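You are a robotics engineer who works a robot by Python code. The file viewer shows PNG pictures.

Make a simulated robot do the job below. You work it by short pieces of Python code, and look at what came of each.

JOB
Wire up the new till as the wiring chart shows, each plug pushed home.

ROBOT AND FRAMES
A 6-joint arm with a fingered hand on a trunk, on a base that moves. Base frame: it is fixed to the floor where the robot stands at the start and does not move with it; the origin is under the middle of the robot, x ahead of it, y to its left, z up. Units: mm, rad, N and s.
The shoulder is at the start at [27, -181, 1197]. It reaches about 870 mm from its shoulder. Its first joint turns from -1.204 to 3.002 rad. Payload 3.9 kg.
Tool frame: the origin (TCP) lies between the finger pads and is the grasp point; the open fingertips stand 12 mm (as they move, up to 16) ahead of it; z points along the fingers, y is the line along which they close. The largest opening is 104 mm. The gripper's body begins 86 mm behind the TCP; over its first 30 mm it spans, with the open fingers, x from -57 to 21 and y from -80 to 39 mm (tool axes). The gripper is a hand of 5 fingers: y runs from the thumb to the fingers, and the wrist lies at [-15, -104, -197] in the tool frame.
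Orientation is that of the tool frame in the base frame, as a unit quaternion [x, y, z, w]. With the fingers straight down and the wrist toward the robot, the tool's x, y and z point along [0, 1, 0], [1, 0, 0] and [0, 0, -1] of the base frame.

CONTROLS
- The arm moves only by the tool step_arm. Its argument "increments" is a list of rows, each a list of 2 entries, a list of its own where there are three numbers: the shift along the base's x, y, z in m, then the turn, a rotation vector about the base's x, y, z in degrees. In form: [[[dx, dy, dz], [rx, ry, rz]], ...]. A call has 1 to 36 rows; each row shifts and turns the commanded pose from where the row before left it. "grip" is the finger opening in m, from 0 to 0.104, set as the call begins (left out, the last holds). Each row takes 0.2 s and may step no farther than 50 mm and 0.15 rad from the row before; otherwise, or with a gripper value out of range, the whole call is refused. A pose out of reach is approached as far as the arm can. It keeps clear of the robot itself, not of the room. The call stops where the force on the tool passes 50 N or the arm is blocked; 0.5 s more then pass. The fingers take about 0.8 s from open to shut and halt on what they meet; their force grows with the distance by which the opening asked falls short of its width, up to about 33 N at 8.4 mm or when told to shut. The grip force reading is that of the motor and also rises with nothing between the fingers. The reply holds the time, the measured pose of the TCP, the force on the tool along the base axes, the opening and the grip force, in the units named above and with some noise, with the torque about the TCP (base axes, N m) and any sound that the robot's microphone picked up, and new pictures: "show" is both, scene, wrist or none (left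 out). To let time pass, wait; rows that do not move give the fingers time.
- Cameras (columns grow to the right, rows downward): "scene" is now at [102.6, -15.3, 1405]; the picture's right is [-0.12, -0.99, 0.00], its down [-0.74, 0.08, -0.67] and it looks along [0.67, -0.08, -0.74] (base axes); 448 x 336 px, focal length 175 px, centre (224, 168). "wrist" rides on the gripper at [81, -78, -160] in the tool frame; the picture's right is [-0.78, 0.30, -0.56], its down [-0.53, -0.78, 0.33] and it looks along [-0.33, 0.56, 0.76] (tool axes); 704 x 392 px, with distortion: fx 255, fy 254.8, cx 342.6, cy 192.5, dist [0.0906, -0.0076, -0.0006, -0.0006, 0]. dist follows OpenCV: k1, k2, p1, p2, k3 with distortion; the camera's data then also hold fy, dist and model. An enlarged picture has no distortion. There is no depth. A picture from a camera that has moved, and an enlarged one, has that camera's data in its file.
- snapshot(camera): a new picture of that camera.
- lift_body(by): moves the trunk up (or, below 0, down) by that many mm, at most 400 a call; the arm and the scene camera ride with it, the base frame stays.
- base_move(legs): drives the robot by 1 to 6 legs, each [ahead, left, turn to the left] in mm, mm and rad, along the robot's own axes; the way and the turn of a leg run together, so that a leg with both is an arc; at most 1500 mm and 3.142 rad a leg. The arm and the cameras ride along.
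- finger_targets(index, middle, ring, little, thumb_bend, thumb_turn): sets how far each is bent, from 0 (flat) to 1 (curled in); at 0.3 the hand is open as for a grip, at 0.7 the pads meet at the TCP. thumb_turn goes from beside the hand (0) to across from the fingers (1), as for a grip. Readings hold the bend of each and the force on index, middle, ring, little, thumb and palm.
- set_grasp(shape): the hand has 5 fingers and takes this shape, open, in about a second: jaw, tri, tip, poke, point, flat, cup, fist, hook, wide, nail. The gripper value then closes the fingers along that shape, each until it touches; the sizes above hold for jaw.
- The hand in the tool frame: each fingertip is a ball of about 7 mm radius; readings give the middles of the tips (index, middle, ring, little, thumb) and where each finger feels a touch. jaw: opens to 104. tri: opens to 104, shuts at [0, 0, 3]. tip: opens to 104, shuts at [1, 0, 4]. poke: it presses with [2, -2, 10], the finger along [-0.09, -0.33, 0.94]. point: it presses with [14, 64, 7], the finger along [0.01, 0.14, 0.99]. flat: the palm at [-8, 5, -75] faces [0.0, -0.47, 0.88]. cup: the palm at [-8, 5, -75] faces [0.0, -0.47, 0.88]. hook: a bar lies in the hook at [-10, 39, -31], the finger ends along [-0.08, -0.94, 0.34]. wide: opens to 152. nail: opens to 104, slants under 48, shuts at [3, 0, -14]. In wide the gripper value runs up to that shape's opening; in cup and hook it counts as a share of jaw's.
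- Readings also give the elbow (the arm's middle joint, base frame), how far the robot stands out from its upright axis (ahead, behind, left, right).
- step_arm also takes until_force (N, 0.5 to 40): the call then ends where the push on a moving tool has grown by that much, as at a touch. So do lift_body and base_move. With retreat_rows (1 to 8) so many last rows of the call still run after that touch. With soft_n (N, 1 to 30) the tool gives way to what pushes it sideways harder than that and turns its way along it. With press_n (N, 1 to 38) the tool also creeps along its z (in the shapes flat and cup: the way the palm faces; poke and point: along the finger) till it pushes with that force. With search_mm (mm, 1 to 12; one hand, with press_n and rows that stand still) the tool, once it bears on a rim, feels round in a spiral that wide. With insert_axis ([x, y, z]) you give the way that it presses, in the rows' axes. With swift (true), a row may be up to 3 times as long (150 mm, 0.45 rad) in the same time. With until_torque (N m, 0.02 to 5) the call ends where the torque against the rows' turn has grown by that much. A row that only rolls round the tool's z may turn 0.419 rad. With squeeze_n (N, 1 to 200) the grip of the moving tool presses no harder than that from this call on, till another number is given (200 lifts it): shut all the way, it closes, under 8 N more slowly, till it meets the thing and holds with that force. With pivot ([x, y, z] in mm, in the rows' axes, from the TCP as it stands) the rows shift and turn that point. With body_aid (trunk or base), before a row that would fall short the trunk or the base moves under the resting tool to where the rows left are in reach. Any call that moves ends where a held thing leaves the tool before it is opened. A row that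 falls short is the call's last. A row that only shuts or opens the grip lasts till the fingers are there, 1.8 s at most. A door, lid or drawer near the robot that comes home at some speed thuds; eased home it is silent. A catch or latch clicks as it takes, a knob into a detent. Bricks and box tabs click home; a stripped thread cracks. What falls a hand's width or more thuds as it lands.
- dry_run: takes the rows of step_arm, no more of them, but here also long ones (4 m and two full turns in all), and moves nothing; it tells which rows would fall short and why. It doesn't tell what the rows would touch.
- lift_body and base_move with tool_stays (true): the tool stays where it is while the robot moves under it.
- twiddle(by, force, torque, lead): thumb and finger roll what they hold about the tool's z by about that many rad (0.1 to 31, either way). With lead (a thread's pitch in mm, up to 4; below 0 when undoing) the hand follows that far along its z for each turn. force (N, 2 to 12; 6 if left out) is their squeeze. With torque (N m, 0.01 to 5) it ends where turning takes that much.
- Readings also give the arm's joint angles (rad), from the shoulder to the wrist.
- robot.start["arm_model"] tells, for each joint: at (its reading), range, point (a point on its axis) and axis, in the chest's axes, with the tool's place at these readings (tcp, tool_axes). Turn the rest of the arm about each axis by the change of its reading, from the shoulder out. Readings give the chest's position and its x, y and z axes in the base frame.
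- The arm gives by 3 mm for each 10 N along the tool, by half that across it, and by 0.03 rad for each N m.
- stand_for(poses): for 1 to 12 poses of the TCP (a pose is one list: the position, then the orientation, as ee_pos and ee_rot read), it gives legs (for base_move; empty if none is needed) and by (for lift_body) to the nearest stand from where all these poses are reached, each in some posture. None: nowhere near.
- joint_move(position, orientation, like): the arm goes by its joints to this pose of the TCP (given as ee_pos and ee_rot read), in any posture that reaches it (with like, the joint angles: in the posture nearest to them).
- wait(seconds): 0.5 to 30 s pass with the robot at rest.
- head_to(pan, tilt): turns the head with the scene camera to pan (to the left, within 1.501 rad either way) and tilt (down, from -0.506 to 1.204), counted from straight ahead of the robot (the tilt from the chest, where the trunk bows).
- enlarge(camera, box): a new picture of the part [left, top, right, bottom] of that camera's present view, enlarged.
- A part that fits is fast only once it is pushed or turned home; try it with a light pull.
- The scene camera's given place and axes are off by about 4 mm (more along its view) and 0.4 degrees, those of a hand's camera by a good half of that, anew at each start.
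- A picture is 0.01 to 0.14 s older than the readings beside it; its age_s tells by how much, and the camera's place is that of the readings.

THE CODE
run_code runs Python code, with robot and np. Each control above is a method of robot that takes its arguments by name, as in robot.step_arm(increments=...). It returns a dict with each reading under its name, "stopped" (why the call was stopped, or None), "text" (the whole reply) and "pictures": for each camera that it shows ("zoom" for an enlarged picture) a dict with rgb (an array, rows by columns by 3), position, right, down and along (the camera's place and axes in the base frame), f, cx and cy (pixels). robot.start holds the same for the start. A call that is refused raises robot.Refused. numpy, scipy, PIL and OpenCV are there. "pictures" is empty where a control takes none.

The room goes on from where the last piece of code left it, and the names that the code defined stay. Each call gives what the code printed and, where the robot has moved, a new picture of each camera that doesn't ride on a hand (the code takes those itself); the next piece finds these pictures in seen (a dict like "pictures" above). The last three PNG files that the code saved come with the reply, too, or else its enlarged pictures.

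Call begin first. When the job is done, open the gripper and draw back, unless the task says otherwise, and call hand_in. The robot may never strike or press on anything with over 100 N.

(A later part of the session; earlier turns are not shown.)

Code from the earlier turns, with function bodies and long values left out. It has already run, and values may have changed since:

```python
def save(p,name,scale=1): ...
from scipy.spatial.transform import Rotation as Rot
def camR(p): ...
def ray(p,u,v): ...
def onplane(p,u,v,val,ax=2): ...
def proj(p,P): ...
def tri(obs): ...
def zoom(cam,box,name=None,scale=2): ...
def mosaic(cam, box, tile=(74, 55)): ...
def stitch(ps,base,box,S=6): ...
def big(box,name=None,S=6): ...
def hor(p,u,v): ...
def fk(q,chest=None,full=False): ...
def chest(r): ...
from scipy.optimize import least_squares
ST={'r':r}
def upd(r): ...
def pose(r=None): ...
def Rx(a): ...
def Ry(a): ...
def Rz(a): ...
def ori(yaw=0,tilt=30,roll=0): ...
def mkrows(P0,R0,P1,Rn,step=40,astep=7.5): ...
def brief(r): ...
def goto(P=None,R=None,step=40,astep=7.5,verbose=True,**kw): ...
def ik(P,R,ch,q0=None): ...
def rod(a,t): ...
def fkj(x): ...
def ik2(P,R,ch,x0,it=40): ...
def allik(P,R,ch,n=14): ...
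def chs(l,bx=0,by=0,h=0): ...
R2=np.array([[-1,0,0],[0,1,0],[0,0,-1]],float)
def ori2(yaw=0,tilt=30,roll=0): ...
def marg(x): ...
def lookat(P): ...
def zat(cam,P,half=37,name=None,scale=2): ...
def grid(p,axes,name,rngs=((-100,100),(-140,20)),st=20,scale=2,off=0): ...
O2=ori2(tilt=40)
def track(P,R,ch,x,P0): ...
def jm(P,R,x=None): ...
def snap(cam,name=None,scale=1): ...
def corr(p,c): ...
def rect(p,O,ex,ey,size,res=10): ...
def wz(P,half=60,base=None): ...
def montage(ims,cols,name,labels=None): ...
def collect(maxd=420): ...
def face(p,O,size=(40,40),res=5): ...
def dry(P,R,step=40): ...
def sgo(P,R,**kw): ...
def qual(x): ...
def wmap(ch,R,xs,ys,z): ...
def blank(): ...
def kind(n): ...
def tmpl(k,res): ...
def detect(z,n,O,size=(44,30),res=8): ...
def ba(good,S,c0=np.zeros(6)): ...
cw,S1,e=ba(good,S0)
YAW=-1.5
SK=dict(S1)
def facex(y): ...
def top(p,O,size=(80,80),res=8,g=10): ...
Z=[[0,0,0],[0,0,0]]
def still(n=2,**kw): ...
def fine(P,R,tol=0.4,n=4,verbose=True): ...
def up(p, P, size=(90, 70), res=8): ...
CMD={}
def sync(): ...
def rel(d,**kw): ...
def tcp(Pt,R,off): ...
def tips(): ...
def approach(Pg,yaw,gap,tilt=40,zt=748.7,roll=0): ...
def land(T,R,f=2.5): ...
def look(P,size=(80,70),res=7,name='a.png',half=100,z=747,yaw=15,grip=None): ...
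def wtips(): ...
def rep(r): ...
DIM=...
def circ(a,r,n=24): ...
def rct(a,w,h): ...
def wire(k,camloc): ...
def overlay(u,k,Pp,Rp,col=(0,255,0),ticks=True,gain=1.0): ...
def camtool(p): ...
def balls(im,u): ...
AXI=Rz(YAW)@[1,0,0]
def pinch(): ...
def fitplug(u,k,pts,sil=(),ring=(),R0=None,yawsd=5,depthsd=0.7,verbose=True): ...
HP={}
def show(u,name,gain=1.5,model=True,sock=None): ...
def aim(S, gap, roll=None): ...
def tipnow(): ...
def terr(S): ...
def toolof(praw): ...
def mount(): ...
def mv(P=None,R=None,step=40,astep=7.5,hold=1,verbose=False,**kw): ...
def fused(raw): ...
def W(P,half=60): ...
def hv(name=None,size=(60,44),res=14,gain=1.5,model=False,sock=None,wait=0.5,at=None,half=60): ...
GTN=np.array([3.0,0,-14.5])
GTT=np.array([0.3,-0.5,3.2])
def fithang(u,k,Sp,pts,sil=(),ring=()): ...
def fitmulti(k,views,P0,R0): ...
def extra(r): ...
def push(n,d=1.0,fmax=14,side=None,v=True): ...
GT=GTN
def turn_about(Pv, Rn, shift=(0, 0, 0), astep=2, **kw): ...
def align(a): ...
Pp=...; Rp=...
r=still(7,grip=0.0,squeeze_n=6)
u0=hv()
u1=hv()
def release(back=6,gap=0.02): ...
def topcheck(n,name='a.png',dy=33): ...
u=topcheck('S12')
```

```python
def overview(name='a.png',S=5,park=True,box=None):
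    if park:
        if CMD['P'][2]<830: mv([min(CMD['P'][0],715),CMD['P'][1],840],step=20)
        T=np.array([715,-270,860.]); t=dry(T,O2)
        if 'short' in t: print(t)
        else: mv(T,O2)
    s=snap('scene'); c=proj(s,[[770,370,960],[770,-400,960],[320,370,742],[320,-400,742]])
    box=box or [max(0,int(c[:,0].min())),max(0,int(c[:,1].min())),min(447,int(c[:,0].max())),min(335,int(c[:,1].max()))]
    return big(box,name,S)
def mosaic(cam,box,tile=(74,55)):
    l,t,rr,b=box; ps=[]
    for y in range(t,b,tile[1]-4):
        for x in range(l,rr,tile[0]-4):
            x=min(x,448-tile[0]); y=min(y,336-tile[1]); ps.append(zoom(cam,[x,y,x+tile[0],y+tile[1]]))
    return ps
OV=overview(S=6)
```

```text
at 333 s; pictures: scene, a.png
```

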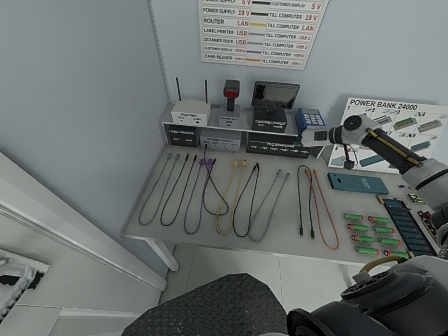

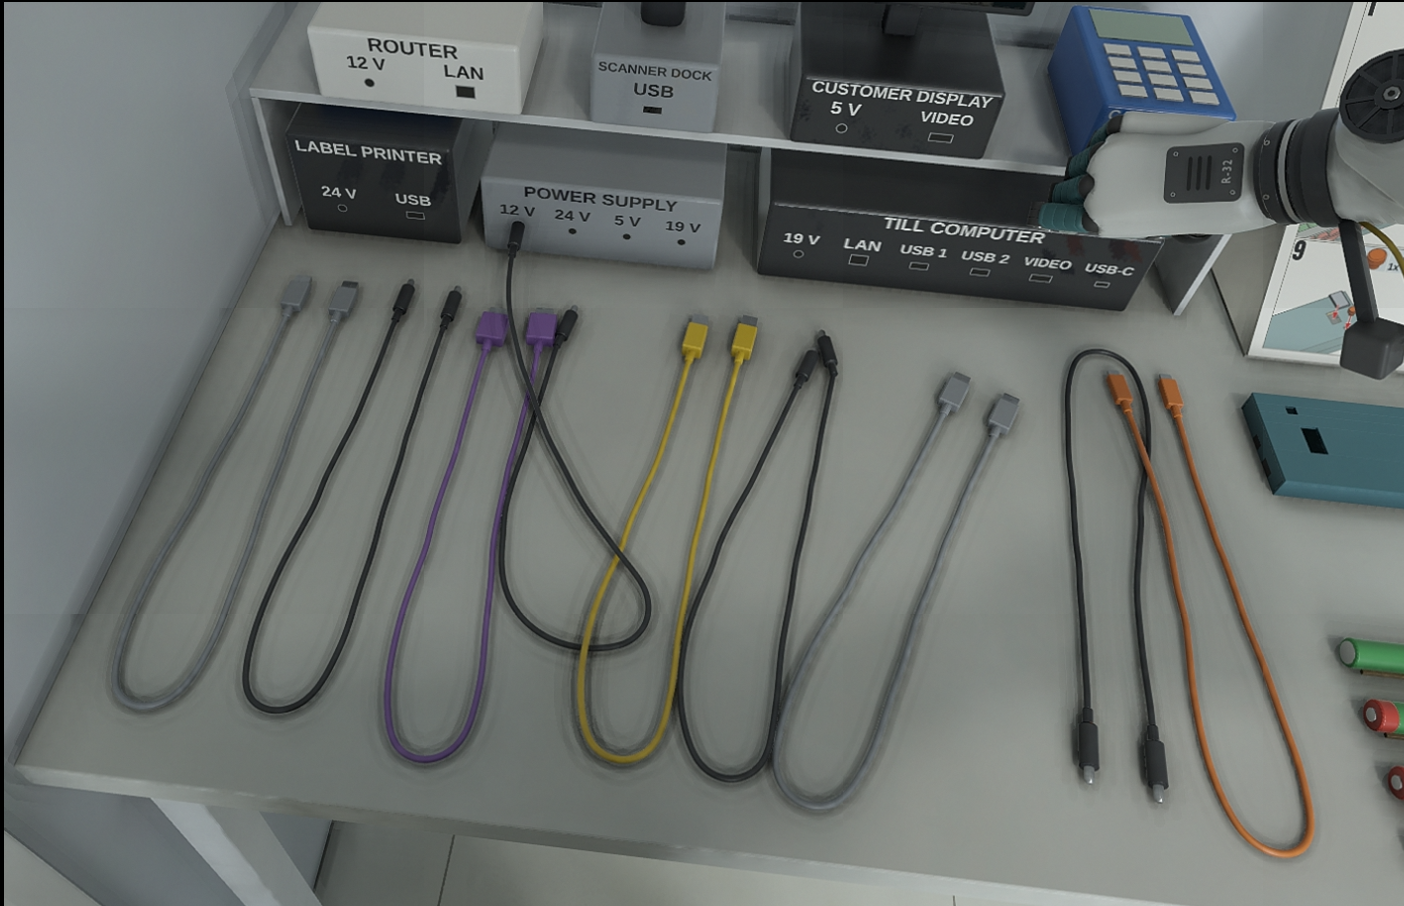

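```python
def shape(s,grip=None):
    global GT
    if ST['r']['shape']!=s: upd(robot.set_grasp(shape=s))
    GT=GTN if s=='nail' else GTT
    if grip is not None: still(4,grip=grip)
mv([715,-130,850],O2); shape('tip',0.03); print(tips())
IDX=np.array([0.5,21,4.3]); Rg=ori2(-5,40,-5)
mv(tcp([655,-98.5,780],Rg,IDX),Rg); mv(tcp([655,-98.5,760],Rg,IDX),step=10)
r=mv(tcp([655,-98.5,750.5],Rg,IDX),step=2,until_force=3); rep(r)
r=mv(tcp([662,-112,750.8],Rg,IDX),step=3,until_force=4); rep(r)
r=mv(tcp([677,-124,750.8],Rg,IDX),step=3,until_force=4); rep(r)
r=mv(tcp([679,-138,750.8],Rg,IDX),step=3,until_force=4); rep(r)
rel([0,3,0]); rel([0,0,25],step=12)
p=look([675,-115],size=(120,80),res=6,half=130)
```

```text
(array([-0.4, 22.2,  3.9]), array([  0. , -23.1,   3.7]))
pos [650.6, -119.5, 755.7] F [0.0, 0.3, 0.2] T [0.02, 0.0, -0.01] gap 30.4 ff [0.1, 0.0, 0.0, 0.0, 0.0, 0.0] | joints allow a turn about the tool's z of: [4.014, -1.745] gf 0.2 tool [-0.4 22.2  3.9] [  0.  -23.1   3.7] world [655.33 -97.98 750.95] [ 650.91 -142.88  754.98]
pos [656.9, -131.7, 756.5] F [0.3, -0.3, 1.1] T [0.01, 0.03, 0.01] gap 30.4 ff [0.1, 0.0, 0.1, 0.1, 0.0, 0.0] | joints allow a turn about the tool's z of: [4.014, -1.745] gf 0.1 tool [-0.4 22.2  3.9] [  0.  -23.1   3.7] world [ 661.63 -110.18  751.75] [ 657.21 -155.08  755.78]
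pos [672.4, -142.9, 756.0] F [-0.5, -0.3, 0.0] T [0.04, -0.03, 0.0] gap 30.2 ff [0.2, 0.1, 0.0, 0.0, 0.0, 0.0] | joints allow a turn about the tool's z of: [4.014, -1.745] gf 0.1 tool [-0.4 22.2  3.9] [  0.  -23.1   3.7] world [ 677.08 -121.36  751.28] [ 672.77 -166.28  755.25]
pos [673.9, -158.2, 757.5] F [-0.4, -0.3, 1.1] T [0.01, 0.0, -0.02] gap 30.0 ff [0.6, 0.0, 0.0, 0.0, 0.0, 0.0] | touch: [[-0.9, 21.0, 10.4], -, -, -, -] gf 0.0 tool [-0.4 22.2  3.9] [  0.  -23.1   3.7] world [ 678.63 -136.68  752.75] [ 674.21 -181.58  756.78]
at 352 s; pictures: scene, a.png
```

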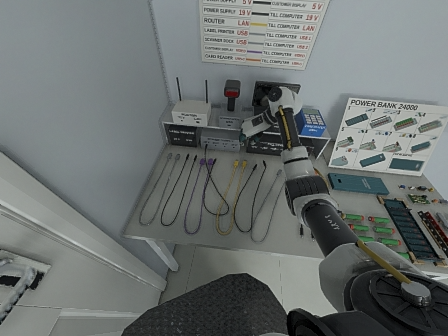

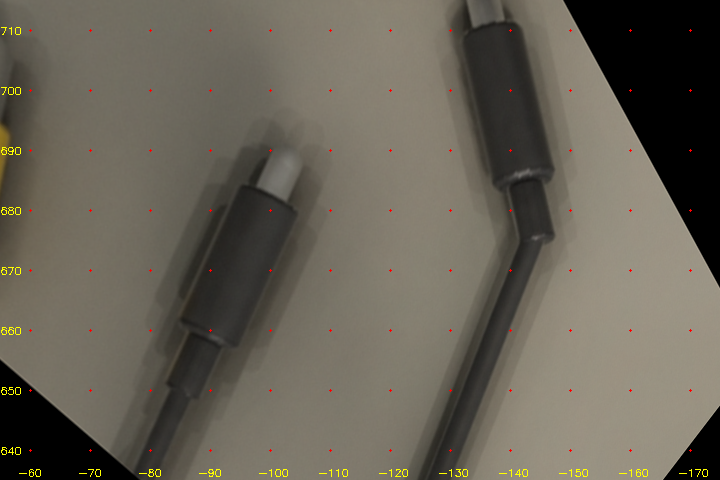

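```python
def gp(front,rear,a):
    f=np.array(front,float); d=f-np.array(rear,float); d/=np.linalg.norm(d); return f-d*a,float(np.degrees(np.arctan2(d[1],d[0])))
shape('nail')
g,yw=gp((682,-99.8),(658.7,-90),18.5); print(g,yw)
T,Rg=approach(g,yw,0.019,tilt=42,roll=2,zt=749.5); land(T,Rg); u1=hv(res=10)
r=still(3,press_n=3,insert_axis=[0,0,-1]); rep(r)
r=still(8,grip=0.0,squeeze_n=9,press_n=3,insert_axis=[0,0,-1]); rep(r); u2=hv(res=10)
sync(); r=rel([0,0,10],step=3); rep(r); u3=hv(res=10); rep(ST['r'])
montage([overlay(u,None,0,0,gain=1.4) for u in (u1,u2,u3)],3,'a.png')
```

```text
[664.95 -92.63] -22.811663858708307
landed [ 0.74 -0.73 -0.64] tips [673.78 -78.95 748.83] [ 659.05 -110.89  749.64]
pos [675.7, -96.4, 740.2] F [0.4, -0.4, 1.6] T [-0.03, 0.03, 0.01] gap 19.0 ff [0.0, 0.0, 0.0, 0.0, 1.7, 0.0] | mean force: [-0.19, -0.24, 2.88] ; touch: [-, -, -, -, [7.9, -11.4, -8.7]] gf 0.1 tool [  2.   16.4 -12.8] [  2.8 -17.1 -14.3] world [672.63 -77.65 748.91] [ 658.2  -107.93  748.31]
pos [675.9, -96.7, 740.2] F [-0.5, 0.3, 3.0] T [-0.01, 0.08, 0.04] gap 4.8 ff [10.4, 0.0, 0.0, 0.0, 10.6, 0.0] | mean force: [0.4, 0.47, 3.12] ; touch: [[1.1, 2.7, -9.0], -, -, -, [2.0, -8.3, -9.2]] gf 9.4 tool [  3.8   8.2 -12.6] [  1.7 -13.4 -15.1] world [668.52 -85.08 747.33] [ 660.14 -105.11  749.76]
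pos [676.2, -97.5, 748.2] F [-0.5, -0.1, 0.2] T [-0.02, -0.01, 0.01] gap 4.0 ff [4.6, 0.0, 0.0, 0.0, 4.6, 0.1] | touch: [[3.3, 3.9, -9.6], -, -, -, [1.3, -8.7, -8.9]] gf 3.3 tool [  3.8   8.2 -12.6] [  1.7 -13.4 -15.1] world [668.82 -85.88 755.33] [ 660.44 -105.91  757.76]
pos [676.3, -97.4, 748.3] F [0.8, 0.3, 0.6] T [0.02, 0.0, 0.03] gap 4.0 ff [4.6, 0.0, 0.0, 0.0, 4.6, 0.0] | mean force: [0.08, -0.33, -0.16] ; touch: [[3.1, 3.1, -10.3], -, -, -, [1.0, -8.3, -9.7]] gf 4.1 tool [  3.8   8.2 -12.6] [  1.7 -13.4 -15.1] world [668.92 -85.78 755.43] [ 660.54 -105.81  757.86]
at 366 s; pictures: scene, a.png
```

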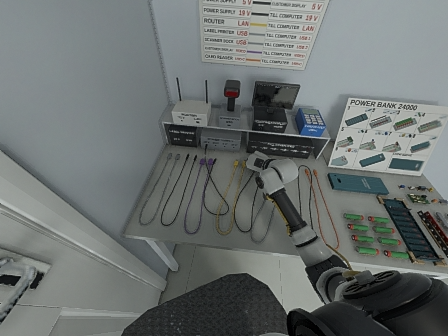

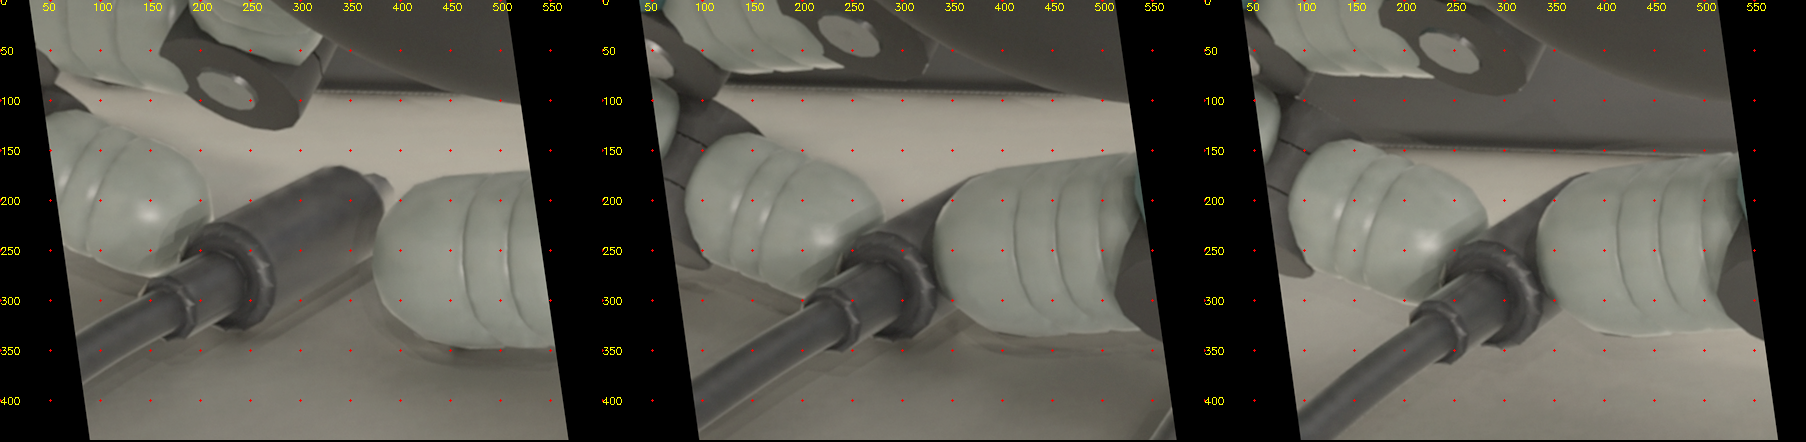

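```python
ims=[]
for s in (14,20):
    r=still(6,squeeze_n=s); rep(r); ims.append(hv(res=12)); rep(ST['r'])
montage([overlay(u,None,0,0,gain=1.4) for u in ims],2,'a.png')
```

```text
pos [676.2, -97.3, 748.3] F [0.0, -0.4, -0.3] T [0.02, 0.01, -0.01] gap 3.6 ff [6.1, 0.0, 0.1, 0.0, 6.1, 0.0] | mean force: [0.28, 0.08, -0.3] ; touch: [[1.7, 3.5, -9.9], -, -, -, [1.1, -7.9, -10.0]] gf 6.2 tool [  3.8   8.2 -12.6] [  1.7 -13.4 -15.1] world [668.82 -85.68 755.43] [ 660.44 -105.71  757.86]
pos [676.2, -97.4, 748.3] F [-0.6, -0.7, -1.2] T [-0.01, 0.03, 0.01] gap 3.6 ff [6.1, 0.1, 0.0, 0.0, 6.2, 0.0] | mean force: [0.29, -0.04, -0.01] ; touch: [[2.3, 3.6, -9.1], -, -, -, [1.0, -7.1, -10.3]] gf 6.5 tool [  3.8   8.2 -12.6] [  1.7 -13.4 -15.1] world [668.82 -85.78 755.43] [ 660.44 -105.81  757.86]
pos [676.2, -97.4, 748.3] F [-0.3, -0.7, 0.1] T [-0.03, -0.01, 0.03] gap 3.6 ff [9.3, 0.0, 0.0, 0.0, 9.2, 0.1] | mean force: [-0.04, 0.04, 0.2] ; touch: [[0.1, 3.2, -9.2], -, -, -, [1.0, -7.9, -8.7]] gf 8.9 tool [  3.8   8.2 -12.6] [  1.7 -13.4 -15.1] world [668.82 -85.78 755.43] [ 660.44 -105.81  757.86]
pos [676.2, -97.4, 748.2] F [0.5, 0.4, -0.6] T [0.03, 0.01, 0.0] gap 3.6 ff [9.2, 0.0, 0.0, 0.1, 9.2, 0.0] | mean force: [-0.05, -0.16, -0.11] ; touch: [[0.4, 2.9, -8.8], -, -, -, [-0.1, -8.6, -9.3]] gf 8.8 tool [  3.8   8.2 -12.6] [  1.7 -13.4 -15.1] world [668.82 -85.78 755.33] [ 660.44 -105.81  757.76]
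at 369 s; pictures: scene, a.png
```

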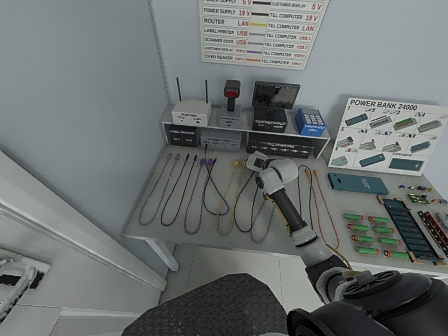

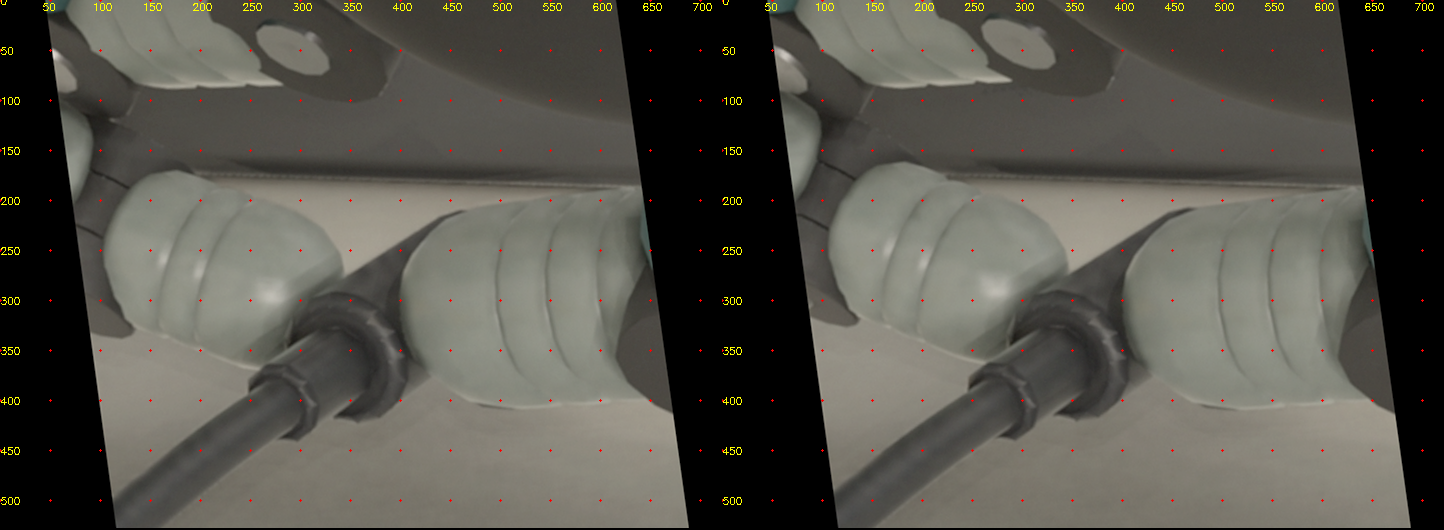

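```python
r=still(5,squeeze_n=26); rep(r)
SK['T19']=S1['T19']+[0.8,0.4,-1.2]
Ri=ori2(YAW,42,2)
rel([0,0,16],step=8)
T=tcp(SK['T19']-AXI*48+[0,-9,4],Ri,GT); r=mv(T,Ri,step=12,astep=5); rep(r)
u=hv('a.png',sock='T19',gain=1.8)
```

```text
pos [676.2, -97.4, 748.3] F [-0.6, 0.2, -0.1] T [0.01, -0.01, 0.0] gap 3.5 ff [10.6, 0.0, 0.0, 0.0, 10.6, 0.1] | mean force: [0.11, 0.05, -0.15] ; touch: [[-0.3, 3.2, -8.6], -, -, -, [0.5, -7.9, -9.6]] gf 12.0 tool [  3.8   8.2 -12.6] [  1.7 -13.4 -15.1] world [668.82 -85.78 755.43] [ 660.44 -105.81  757.86]
pos [726.1, -92.9, 765.2] F [0.2, -0.2, 0.2] T [0.02, -0.01, -0.01] gap 3.2 ff [11.4, 0.0, 0.1, 0.0, 11.1, 0.1] | touch: [[0.9, 2.4, -8.0], -, -, -, [-0.3, -8.4, -8.1]] gf 11.9 tool [  3.8   8.2 -12.6] [  1.7 -13.4 -15.1] world [715.07 -84.61 772.27] [ 714.34 -106.29  774.83]
at 373 s; pictures: scene, a.png
```

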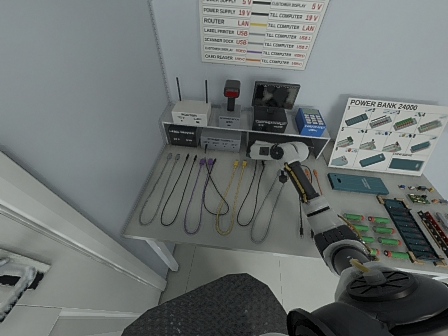

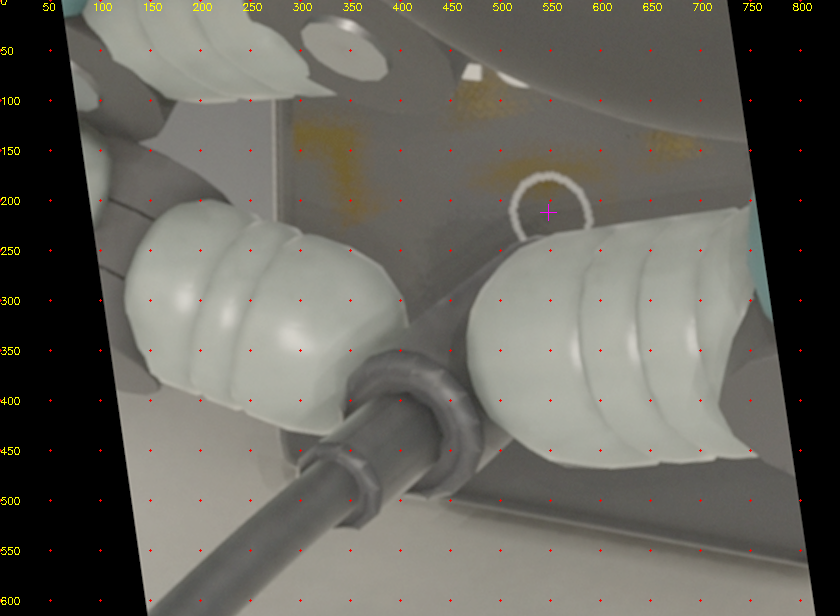

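```python
Pp,Rp=fitplug(u,'dc',[(-36,0,0,341,485),(-26,0,0,414,424)],sil=[(420,318),(500,254),(490,460)],ring=[(0,5.4,535,238)],yawsd=3)
show(u,'a.png',sock='T19',gain=1.8)
def sockfrom(u,n,x,y): return onplane(u,x,y,SK[n][0],0)
S=sockfrom(u,'T19',551,215); print(S-SK['T19'])
T,Rn=aim(S,3); print(Rot.from_matrix(Rn@R2.T).as_euler('ZXY',degrees=True))
```

```text
plug front [736.12 -95.58 770.36] yaw,pitch(up+),roll [-0.63  4.64  1.85] pinch in plug [-21.11   0.74   5.04] res [ 0.5 -0.4 -1.   0.5  0.2  0.5  0.4 -0.8]
[ 0.   -0.25 -0.16]
[ -2.72   1.94 -37.44]
at 373 s; pictures: a.png
```

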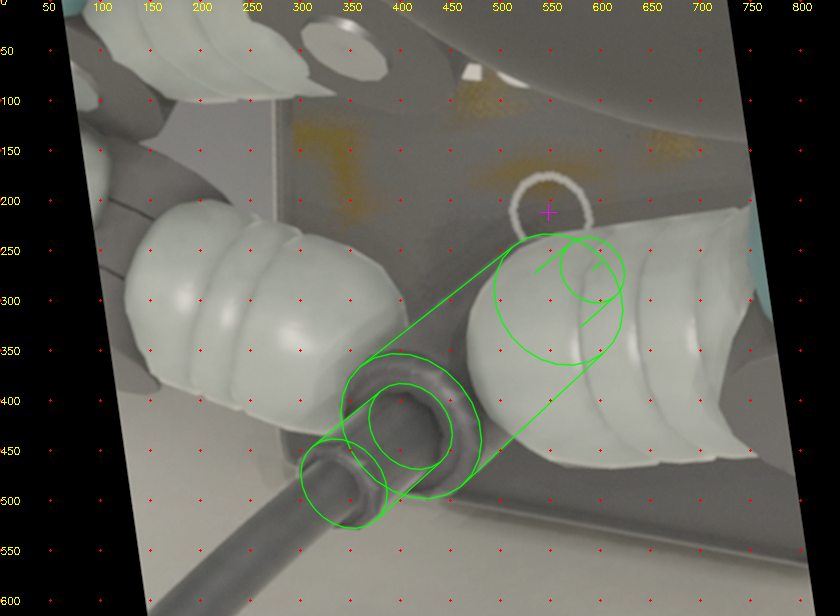

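```python
def goaim(u,S,gap,**kw):
    P,R=u['tool']; Rp=R@HP['R']
    Rn=align(Rp[:,0])@R if HP['k']=='dc' else Rz(YAW)@HP['R'].T
    T=np.array(S)-AXI*(gap+DIM[HP['k']]['tl'])-Rn@HP['P']
    dP=u['cmd'][0]-P; dR=u['cmd'][1]@R.T
    return mv(T+dP,dR@Rn,step=6,astep=2,**kw)
_hv=hv
def hv(*a,**k):
    u=_hv(*a,**k); u['cmd']=(CMD['P'].copy(),CMD['R'].copy()); return u
u['cmd']=(CMD['P'].copy(),CMD['R'].copy())
def push(n,d=1.0,fmax=14,side=None,v=True,after=None):
    log=[]; out=[]; snapped=False; k=0
    for i in range(n):
        dd=AXI*d+(0 if side is None else np.array(side)); r=upd(robot.step_arm(increments=[[list(map(float,dd/1000)),[0,0,0]],Z,Z,Z])); CMD['P']=CMD['P']+dd
        F=np.array(r.get('mean force',r['wrist_force'])); ex=extra(r); ff=r['finger forces']
        out.append('%d: x%.1f F(%.1f %.1f %.1f) N%.0f/%.0f%s%s'%(i+1,r['ee_pos'][0],*F,ff[0],ff[4],' KNUCKLE' if max(ff[1:4])>0.5 else '',' '+str(ex) if ex else ''))
        if any('heard' in e for e in ex): snapped=True
        if r['stopped']: sync(); break
        if -F[0]>fmax or np.hypot(F[1],F[2])>7 or max(ff[1:4])>2 or max(ff[0],ff[4])<0.6: break
    if v: print(' | '.join(out))
    return snapped
r=goaim(u,S,3); rep(r); u0=hv()
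push(18,fmax=8); u1=hv()
montage([show(x,None,gain=1.8,sock=S) for x in (u0,u1)],2,'a.png')
```

```text
pos [741.5, -80.8, 763.8] F [0.3, -0.6, 0.1] T [-0.02, 0.02, 0.01] gap 3.2 ff [11.4, 0.0, 0.1, 0.0, 11.1, 0.1] | touch: [[0.8, 2.5, -8.0], -, -, -, [0.6, -8.1, -7.7]] gf 11.9 tool [  3.8   8.2 -12.6] [  1.7 -13.4 -15.1] world [731.26 -72.37 771.83] [730.35 -94.05 774.32]
1: x742.3 F(-0.1 0.0 -0.1) N11/11 | 2: x744.0 F(0.2 -0.1 -0.2) N11/11 | 3: x744.3 F(0.4 -0.4 0.2) N11/11 | 4: x744.5 F(0.4 -0.1 -0.1) N11/11 | 5: x745.8 F(-0.0 0.0 0.4) N0/0 ['stopped in row 3: the held thing left the tool; the commanded pose is now the measured one']
at 381 s; pictures: scene, a.png
```

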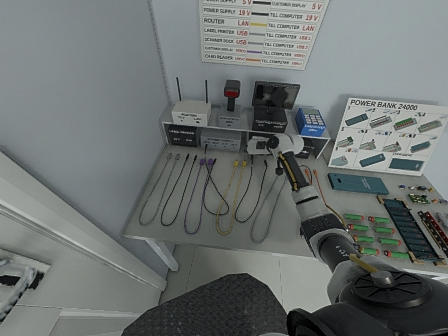

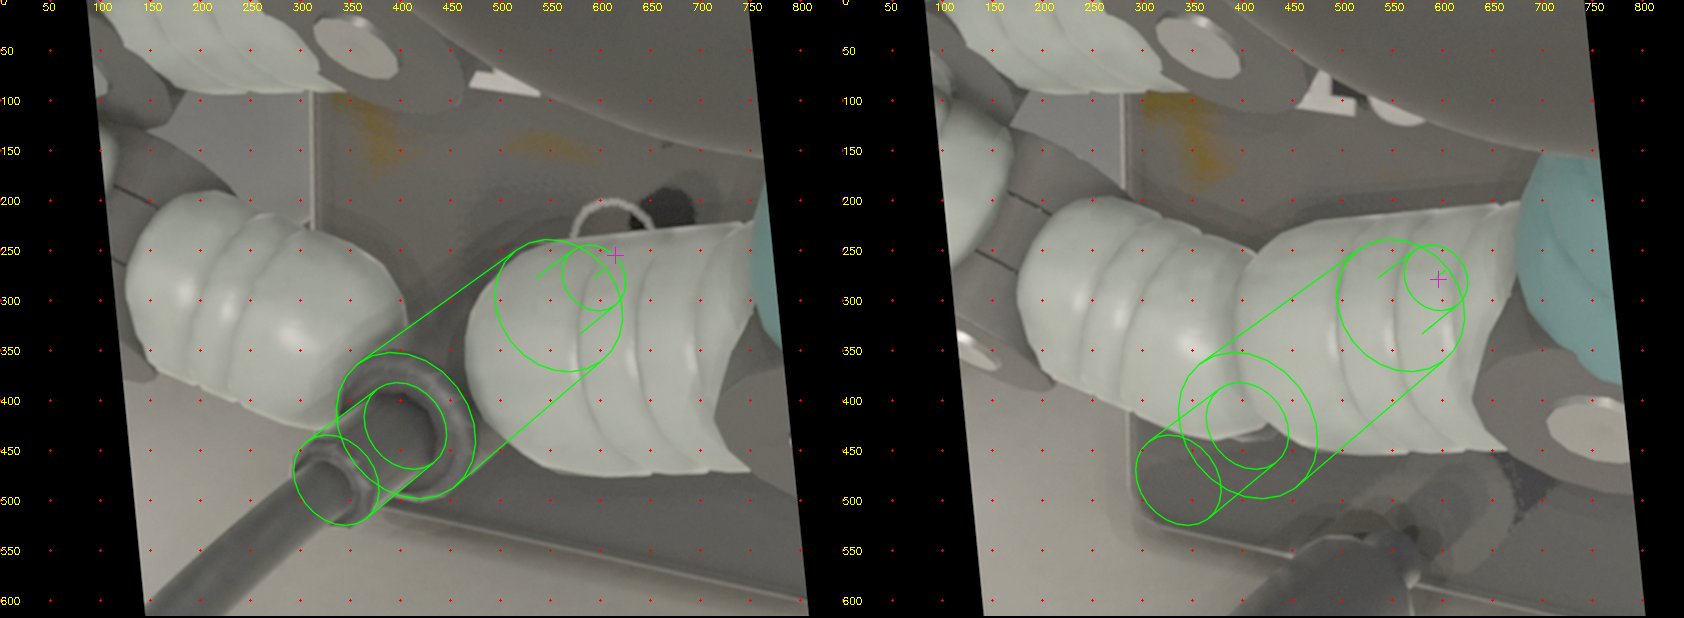

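```python
rel([-15,0,20],step=10,grip=0.02)
p=look([712,-90],size=(140,100),res=6,half=140)
```

```text
at 385 s; pictures: scene, a.png
```

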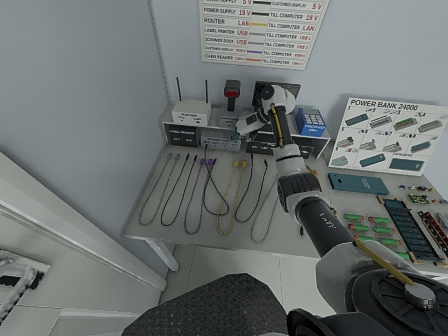

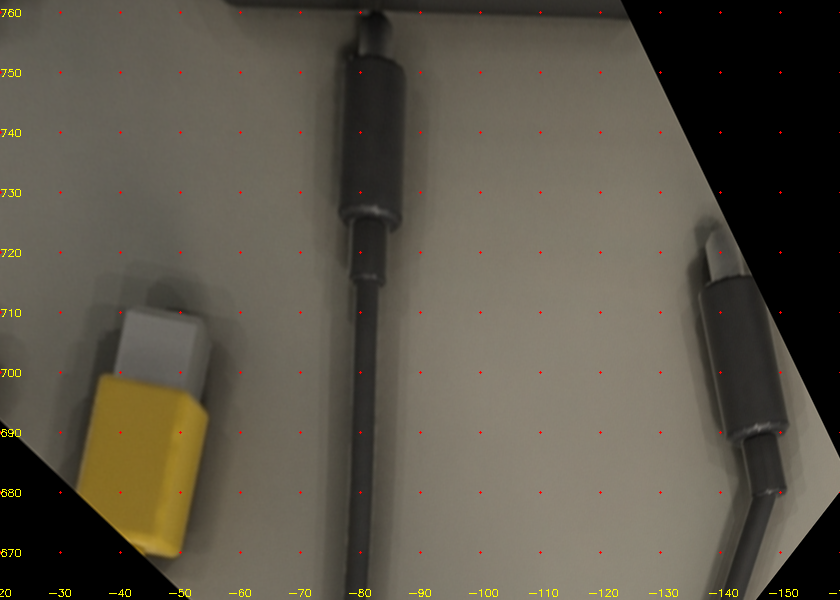

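```python
def pick(g,yw,gap=0.019,sq=8,tilt=42,roll=2,lift=12):
    T,Rg=approach(g,yw,gap,tilt=tilt,roll=roll,zt=749.5); land(T,Rg)
    r=still(2,press_n=3,insert_axis=[0,0,-1])
    r=still(7,grip=0.0,squeeze_n=sq,press_n=3,insert_axis=[0,0,-1]); rep(r)
    sync(); r=rel([0,0,lift],step=4); rep(r); return r
def rep(r):
    t=[l for l in r['text'].split('\n') if l.startswith('touch')]
    print('pos',r['ee_pos'],'F',r.get('mean force',r['wrist_force']),'gap',r['finger_gap'],'ff',r['finger forces'][:5],'mid',(wtips()[0]+wtips()[1])/2,t[0] if t else '',extra(r) or '')
g,yw=gp((752,-82.3),(726,-81.6),18.5)
pick(g,yw)
Ri=ori2(YAW,42,2)
T=tcp(SK['T19']-AXI*42+[0,-5,3],Ri,GT); r=mv(T,Ri,step=8,astep=5); rep(r)
u=hv('a.png',sock='T19',gain=1.8)
```

```text
landed [-0.84 -0.38 -0.84] tips [734.55 -65.44 747.96] [732.74 -99.85 748.28]
pos [744.6, -82.1, 740.3] F [-0.08, 0.5, 3.25] gap 5.7 ff [8.0, 0.0, 0.0, 0.0, 6.2] mid [732.27 -84.03 748.32] touch: [[3.7, 4.1, -8.7], -, -, -, [1.4, -6.5, -10.8]] 
pos [745.2, -82.2, 749.8] F [1.0, 0.6, -0.5] gap 5.1 ff [2.9, 0.1, 0.1, 0.0, 2.9] mid [733.1  -84.49 758.03] touch: [[2.9, 2.7, -10.9], -, -, -, [2.0, -7.0, -10.7]] 
pos [734.5, -87.5, 761.0] F [-0.1, 0.8, -0.4] gap 5.1 ff [2.8, 0.0, 0.0, 0.0, 2.8] mid [722.43 -89.83 769.27] touch: [[2.6, 3.7, -10.9], -, -, -, [1.7, -6.5, -11.1]]
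at 395 s; pictures: scene, a.png
```

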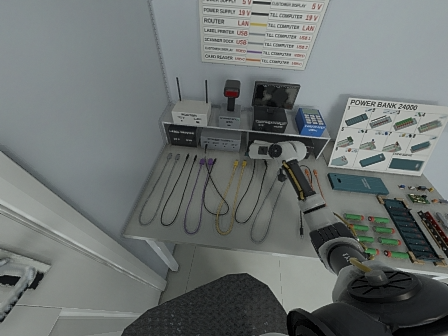

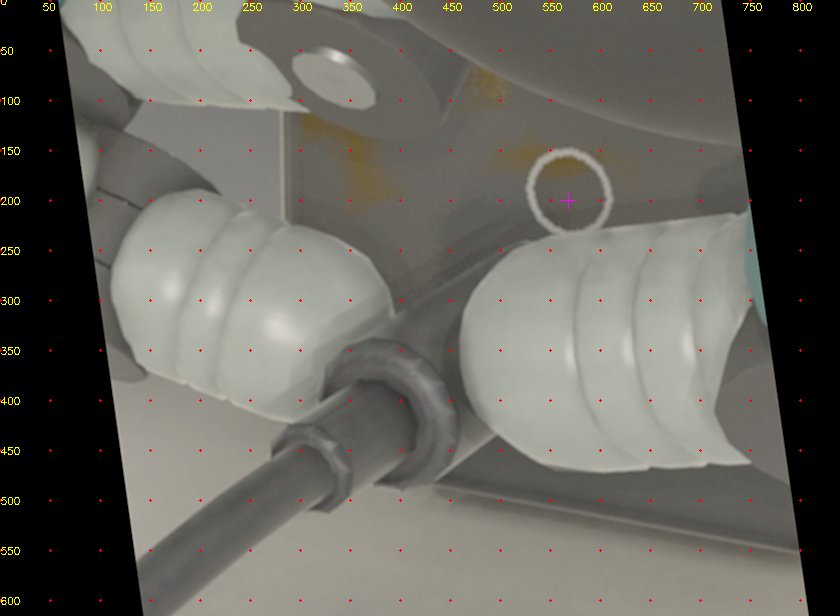

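```python
Pp,Rp=fitplug(u,'dc',[(-36,0,0,312,467),(-26,0,0,389,412)],sil=[(400,311),(500,249),(470,453)],ring=[(0,5.4,525,240)],yawsd=3)
S=sockfrom(u,'T19',569,191); print(S-SK['T19'])
r=goaim(u,S,2.5,squeeze_n=11); rep(r); u0=hv()
push(9,d=0.8,fmax=1.8); u1=hv(); rep(ST['r'])
montage([show(x,None,gain=1.8,sock=S) for x in (u0,u1)],2,'a.png')
```

```text
plug front [741.39 -90.9  767.19] yaw,pitch(up+),roll [-1.73  1.99  1.98] pinch in plug [-19.67   0.6    3.59] res [ 0.4 -0.5 -0.7  0.7  0.5  0.3  0.6 -0.7]
[ 0.   -0.02  0.81]
pos [743.9, -80.7, 764.8] F [-1.0, -0.4, 0.9] gap 4.1 ff [5.0, 0.0, 0.0, 0.1, 4.9] mid [733.08 -83.43 773.5 ] touch: [[2.7, 3.0, -9.2], -, -, -, [1.3, -6.8, -8.9]] 
1: x743.7 F(-0.3 0.2 -0.1) N5/5 | 2: x745.5 F(0.1 0.1 -0.0) N5/5 | 3: x744.8 F(0.0 -0.1 0.2) N5/5 | 4: x746.1 F(-0.1 0.0 -0.1) N5/5 | 5: x745.8 F(-0.2 0.1 -0.1) N5/5 | 6: x747.2 F(-0.1 0.3 -0.5) N5/5 | 7: x747.8 F(-1.2 0.2 -0.1) N4/4 | 8: x747.7 F(-1.4 0.0 -0.1) N4/5 | 9: x747.7 F(-1.0 0.4 -0.0) N5/5
pos [747.7, -81.3, 765.0] F [-1.11, 0.75, -0.41] gap 4.1 ff [4.8, 0.0, 0.0, 0.0, 4.6] mid [735.94 -84.27 773.38] touch: [[4.9, 3.4, -6.8], -, -, -, [6.1, -8.1, -7.4]]
at 405 s; pictures: scene, a.png
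```

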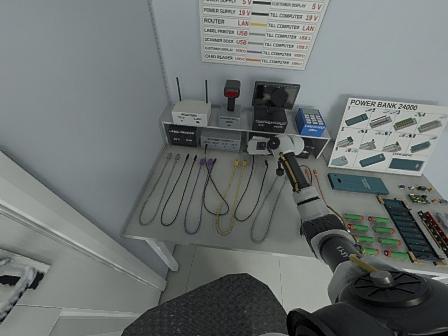

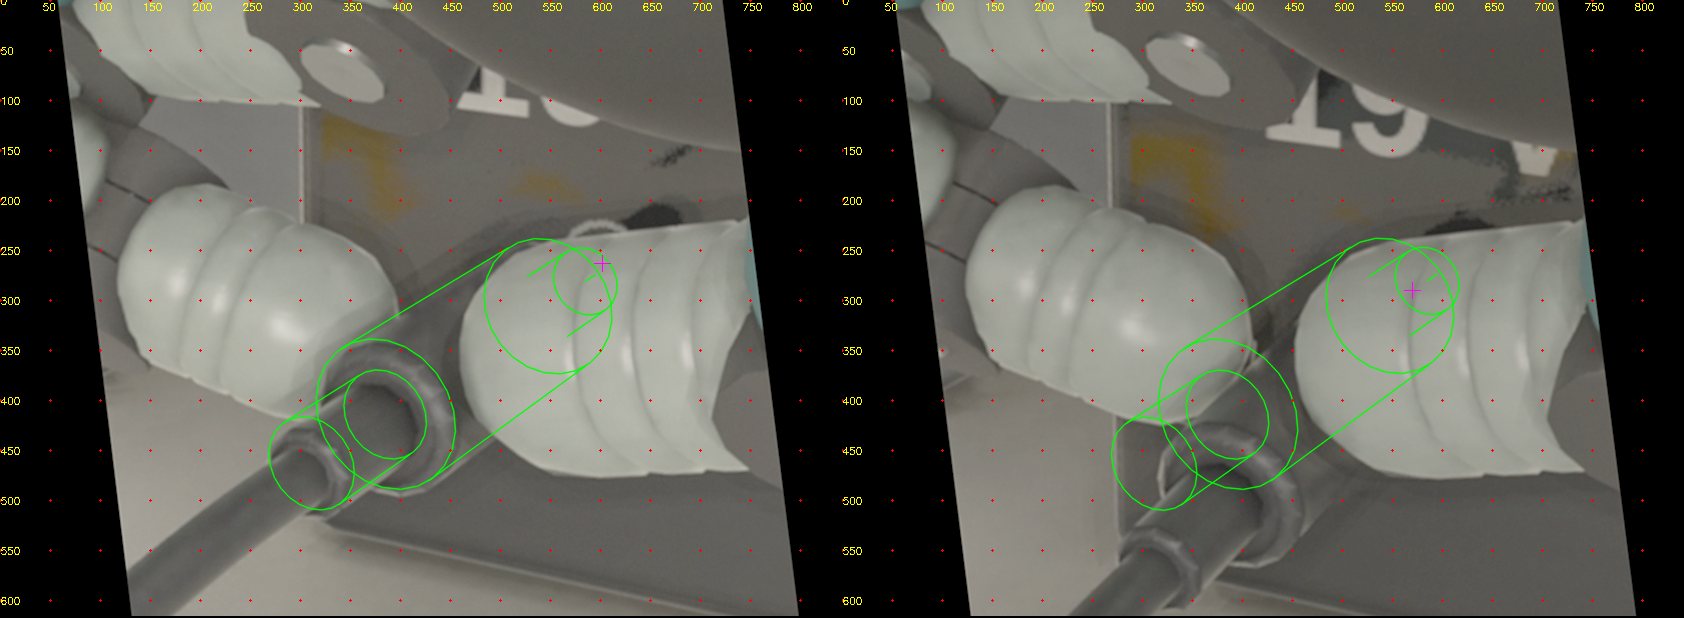

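```python
r=still(6,grip=0.017); rep(r)
Rg=ori2(YAW,48,-2)
mv(tcp(S-AXI*32+[0,0,12],Rg,GT),Rg,step=4,astep=2)
u=hv('a.png',at=S-AXI*24+[0,0,-4],sock=S,size=(60,50),res=13,gain=1.8)
```

```text
pos [747.9, -81.3, 765.0] F [-0.31, 0.2, -0.03] gap 17.0 ff [0.0, 0.1, 0.1, 0.0, 0.1] mid [736.82 -81.12 773.21]
at 409 s; pictures: scene, a.png
```

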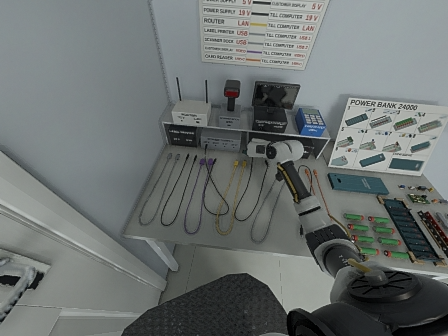

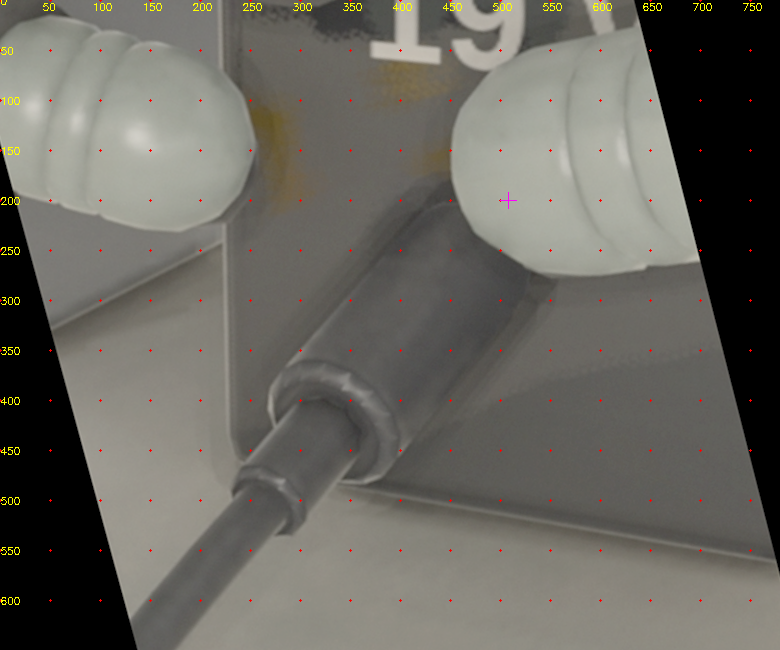

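```python
def regrasp(Pp,Rp,a=20,tilt=50,roll=-3,sq=12,dz=0.0,gap=0.016):
    Pb=Pp-Rp[:,0]*a; yw=Rot.from_matrix(Rp).as_euler('ZYX',degrees=True)[0]
    Rg=ori2(yw,tilt,roll); mv(tcp(Pb+[0,0,dz],Rg,GT),Rg,step=5,grip=gap); u0=hv()
    r=still(7,grip=0.0,squeeze_n=sq); rep(r)
    HP.update(P=CMD['R'].T@(Pp-CMD['P']),R=CMD['R'].T@Rp); return u0
Pp,Rp=fithang(u,'dc',S,[(-26,0,0,334,422),(-36,0,0,269,497)],sil=[(350,290),(470,360)],ring=[(0,5.4,450,203)])
HP['k']='dc'; u0=regrasp(Pp,Rp,a=20.5,tilt=52,sq=13)
r=turn_about(S,Rx(7)@align(Rp[:,0])@CMD['R'],shift=AXI*0.7); rep(r); u1=hv()
montage([overlay(u0,'dc',Pp,Rp,gain=1.8),show(u1,None,model=False,sock=S,gain=1.8)],2,'a.png')
```

```text
front [753.59 -83.59 767.69] ypr [-1.43 13.2  -0.01] out by 9.5 res [-0.9  0.3  0.5 -0.2  0.1 -0.4 -1. ]
pos [745.6, -85.8, 757.7] F [-0.48, 0.08, 0.0] gap 4.2 ff [8.8, 0.1, 0.0, 0.0, 8.7] mid [731.86 -87.15 762.7 ] touch: [[4.6, 3.5, -6.9], -, -, -, [5.2, -6.6, -7.2]] 
pos [745.4, -81.9, 761.5] F [-0.36, 0.19, 0.16] gap 2.6 ff [11.3, 0.0, 0.0, 0.0, 11.3] mid [733.57 -84.29 769.33] touch: [[9.2, 2.6, -5.8], -, -, -, [8.7, -6.8, -7.3]]
at 416 s; pictures: scene, a.png
```

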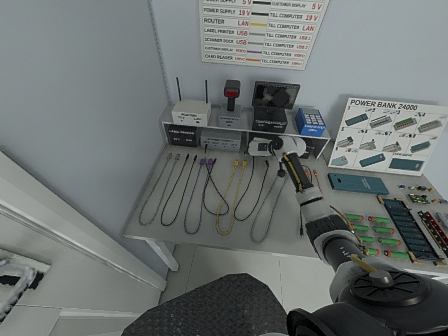

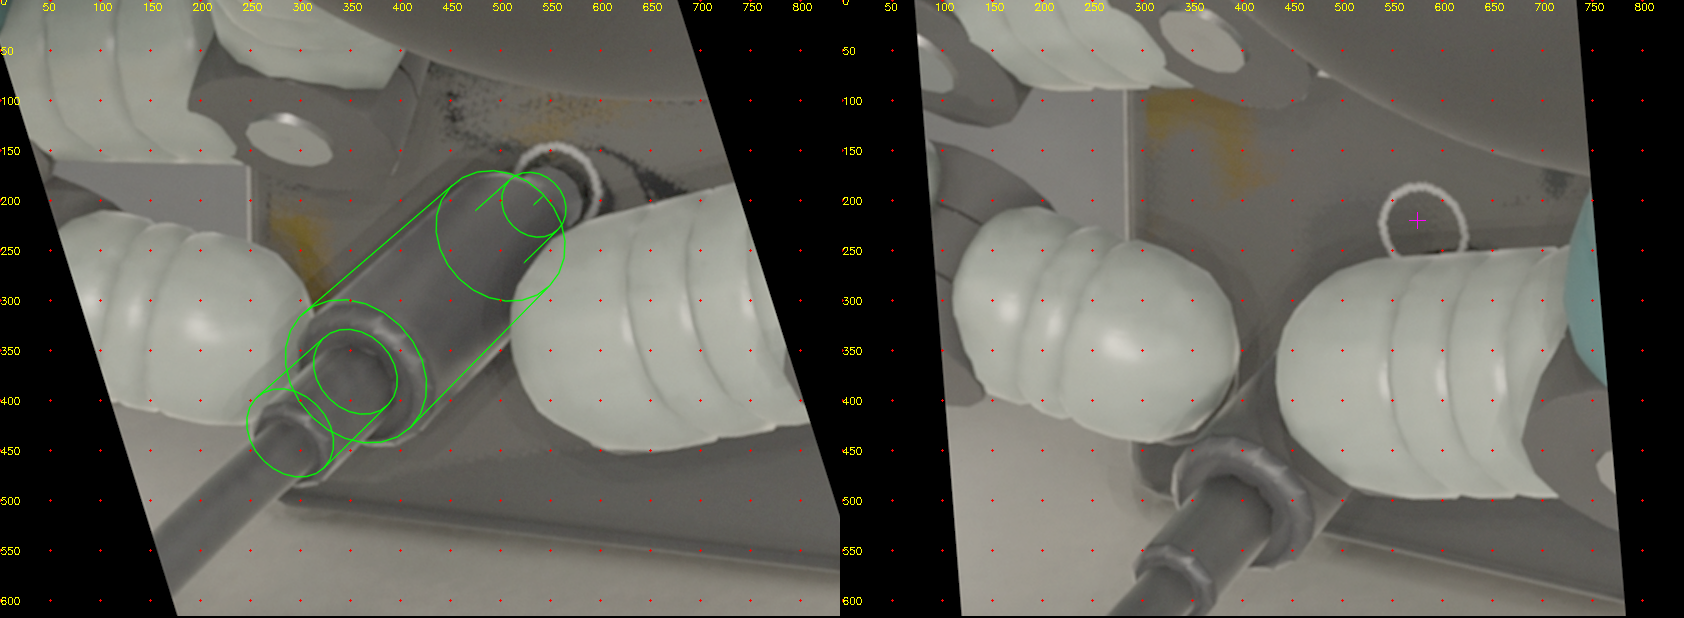

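```python
r=rel(-AXI*6+[0,0,0],step=2,squeeze_n=6); rep(r)
u=hv('a.png',sock='T19',gain=1.8,size=(60,50),at=(wtips()[0]+wtips()[1])/2+[0,0,-4])
```

```text
pos [738.9, -82.1, 760.5] F [0.4, -1.3, 0.1] gap 2.7 ff [5.2, 0.1, 0.0, 0.1, 5.4] mid [726.96 -85.31 769.29] touch: [[6.3, 3.1, -5.7], -, -, -, [7.3, -7.1, -6.9]]
at 419 s; pictures: scene, a.png
```

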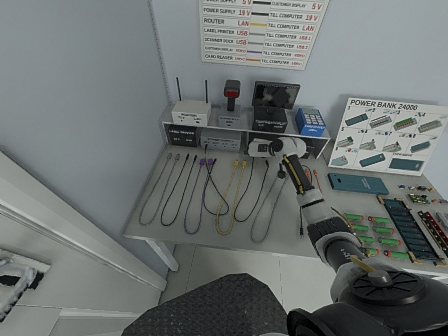

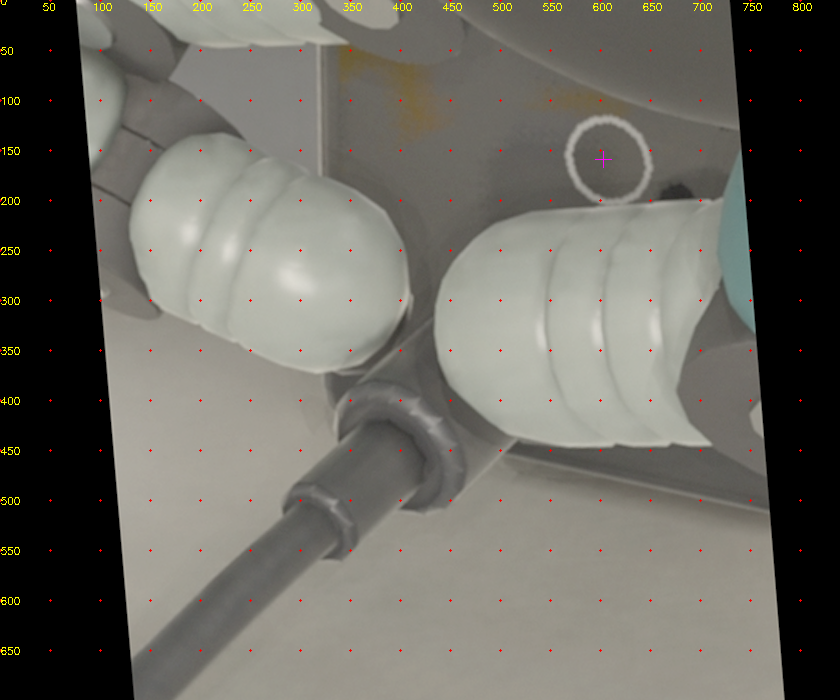

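```python
def fitplug(u,k,pts,sil=(),ring=(),R0=None,yawsd=3,depthsd=0.5,e0=0,esd=3,a0=-18,verbose=True):
    P,R=u['tool']; mid=u['mid']; d=DIM[k]
    if R0 is None:
        yv=R[:,1]; xv=np.cross(yv,[0,0,1]); xv/=np.linalg.norm(xv); R0=np.array([xv,yv,np.cross(xv,yv)]).T
    P0=P+R@mid+R0@[13,0,0]; sc=u['f']/np.linalg.norm(P0-u['position'])
    def get(v): return P0+v[:3],R0@Rot.from_rotvec(np.radians(v[3:])).as_matrix()
    def f(v):
        Pp,Rp=get(v); e=[]
        for a,w,h,x,y in pts: e+=list((proj(u,Pp+Rp@[a,w,h])[0]-[x,y])/sc/0.3)
        for x,y in sil:
            o,dd=ray(u,x,y); n=np.cross(dd,Rp[:,0]); n/=np.linalg.norm(n); e.append((abs((o-Pp)@n)-d['w']/2)/0.2)
        for a,r_,x,y in ring:
            o,dd=ray(u,x,y); X=o+dd*((Pp+Rp[:,0]*a-o)@Rp[:,0])/(dd@Rp[:,0]); e.append((np.linalg.norm(X-Pp-Rp[:,0]*a)-r_)/0.3)
        loc=Rp.T@(P+R@mid-Pp)
        e+=[loc[1]/depthsd,(loc[2]-e0)/esd,(loc[0]-a0)/4,v[3]/(0.1 if k=='dc' else 4),v[4]/25,v[5]/yawsd]
        return np.array(e)
    s=least_squares(f,np.zeros(6)); Pp,Rp=get(s.x)
    if verbose: print('plug front',Pp,'ypr',Rot.from_matrix(Rp).as_euler('ZYX',degrees=True)*[1,-1,1],'pinch in plug',Rp.T@(P+R@mid-Pp),'res',np.round(s.fun[:-6],1))
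    HP.update(k=k,P=R.T@(Pp-P),R=R.T@Rp); return Pp,Rp
Pp,Rp=fitplug(u,'dc',[(-36,0,0,321,519),(-26,0,0,402,446)],sil=[(430,321),(380,368),(505,447)],e0=8)
S=sockfrom(u,'T19',608,161); print(S-SK['T19'])
def gotip(u,S,gap,**kw):
    P,R=u['tool']; tip=P+R@(HP['P']+HP['R']@[DIM[HP['k']]['tl'],0,0]); return mv(u['cmd'][0]+(S-AXI*gap-tip),step=5,**kw)
r=gotip(u,S,2.5); rep(r)
push(8,d=0.8,fmax=0.9); u0=hv(); rep(ST['r'])
r=still(6,grip=0.017); u1=hv()
montage([show(x,None,gain=1.8,sock=S) for x in (u0,u1)],2,'a.png')
```

```text
plug front [750.76 -86.59 762.8 ] ypr [-4.46 10.24  4.17] pinch in plug [-22.34   0.14  11.  ] res [ 0.7 -0.  -0.5  0.4 -0.1 -0.8 -0.5]
[ 0.   -0.44 -0.03]
pos [739.2, -77.9, 767.0] F [-0.4, 0.3, 0.1] gap 2.7 ff [5.3, 0.1, 0.1, 0.1, 5.4] mid [727.26 -81.11 775.79] touch: [[7.4, 2.7, -6.1], -, -, -, [7.5, -6.9, -7.4]] 
1: x739.4 F(-0.1 -0.4 -0.1) N5/5 | 2: x739.7 F(0.0 -0.1 -0.2) N5/5 | 3: x740.6 F(-0.1 0.3 -0.2) N5/5 | 4: x740.5 F(-0.0 -0.2 -0.3) N5/5 | 5: x742.5 F(-0.1 0.1 0.1) N5/5 | 6: x741.6 F(0.0 0.0 -0.2) N5/5 | 7: x743.0 F(0.1 0.2 -0.4) N0/0 ['stopped in row 4: the held thing left the tool; the commanded pose is now the measured one']
pos [743.0, -80.0, 767.1] F [-0.2, -0.18, -0.16] gap 0.1 ff [0.0, 0.0, 0.0, 0.0, 0.0] mid [731.5  -82.74 777.23]
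at 429 s; pictures: scene, a.png
```

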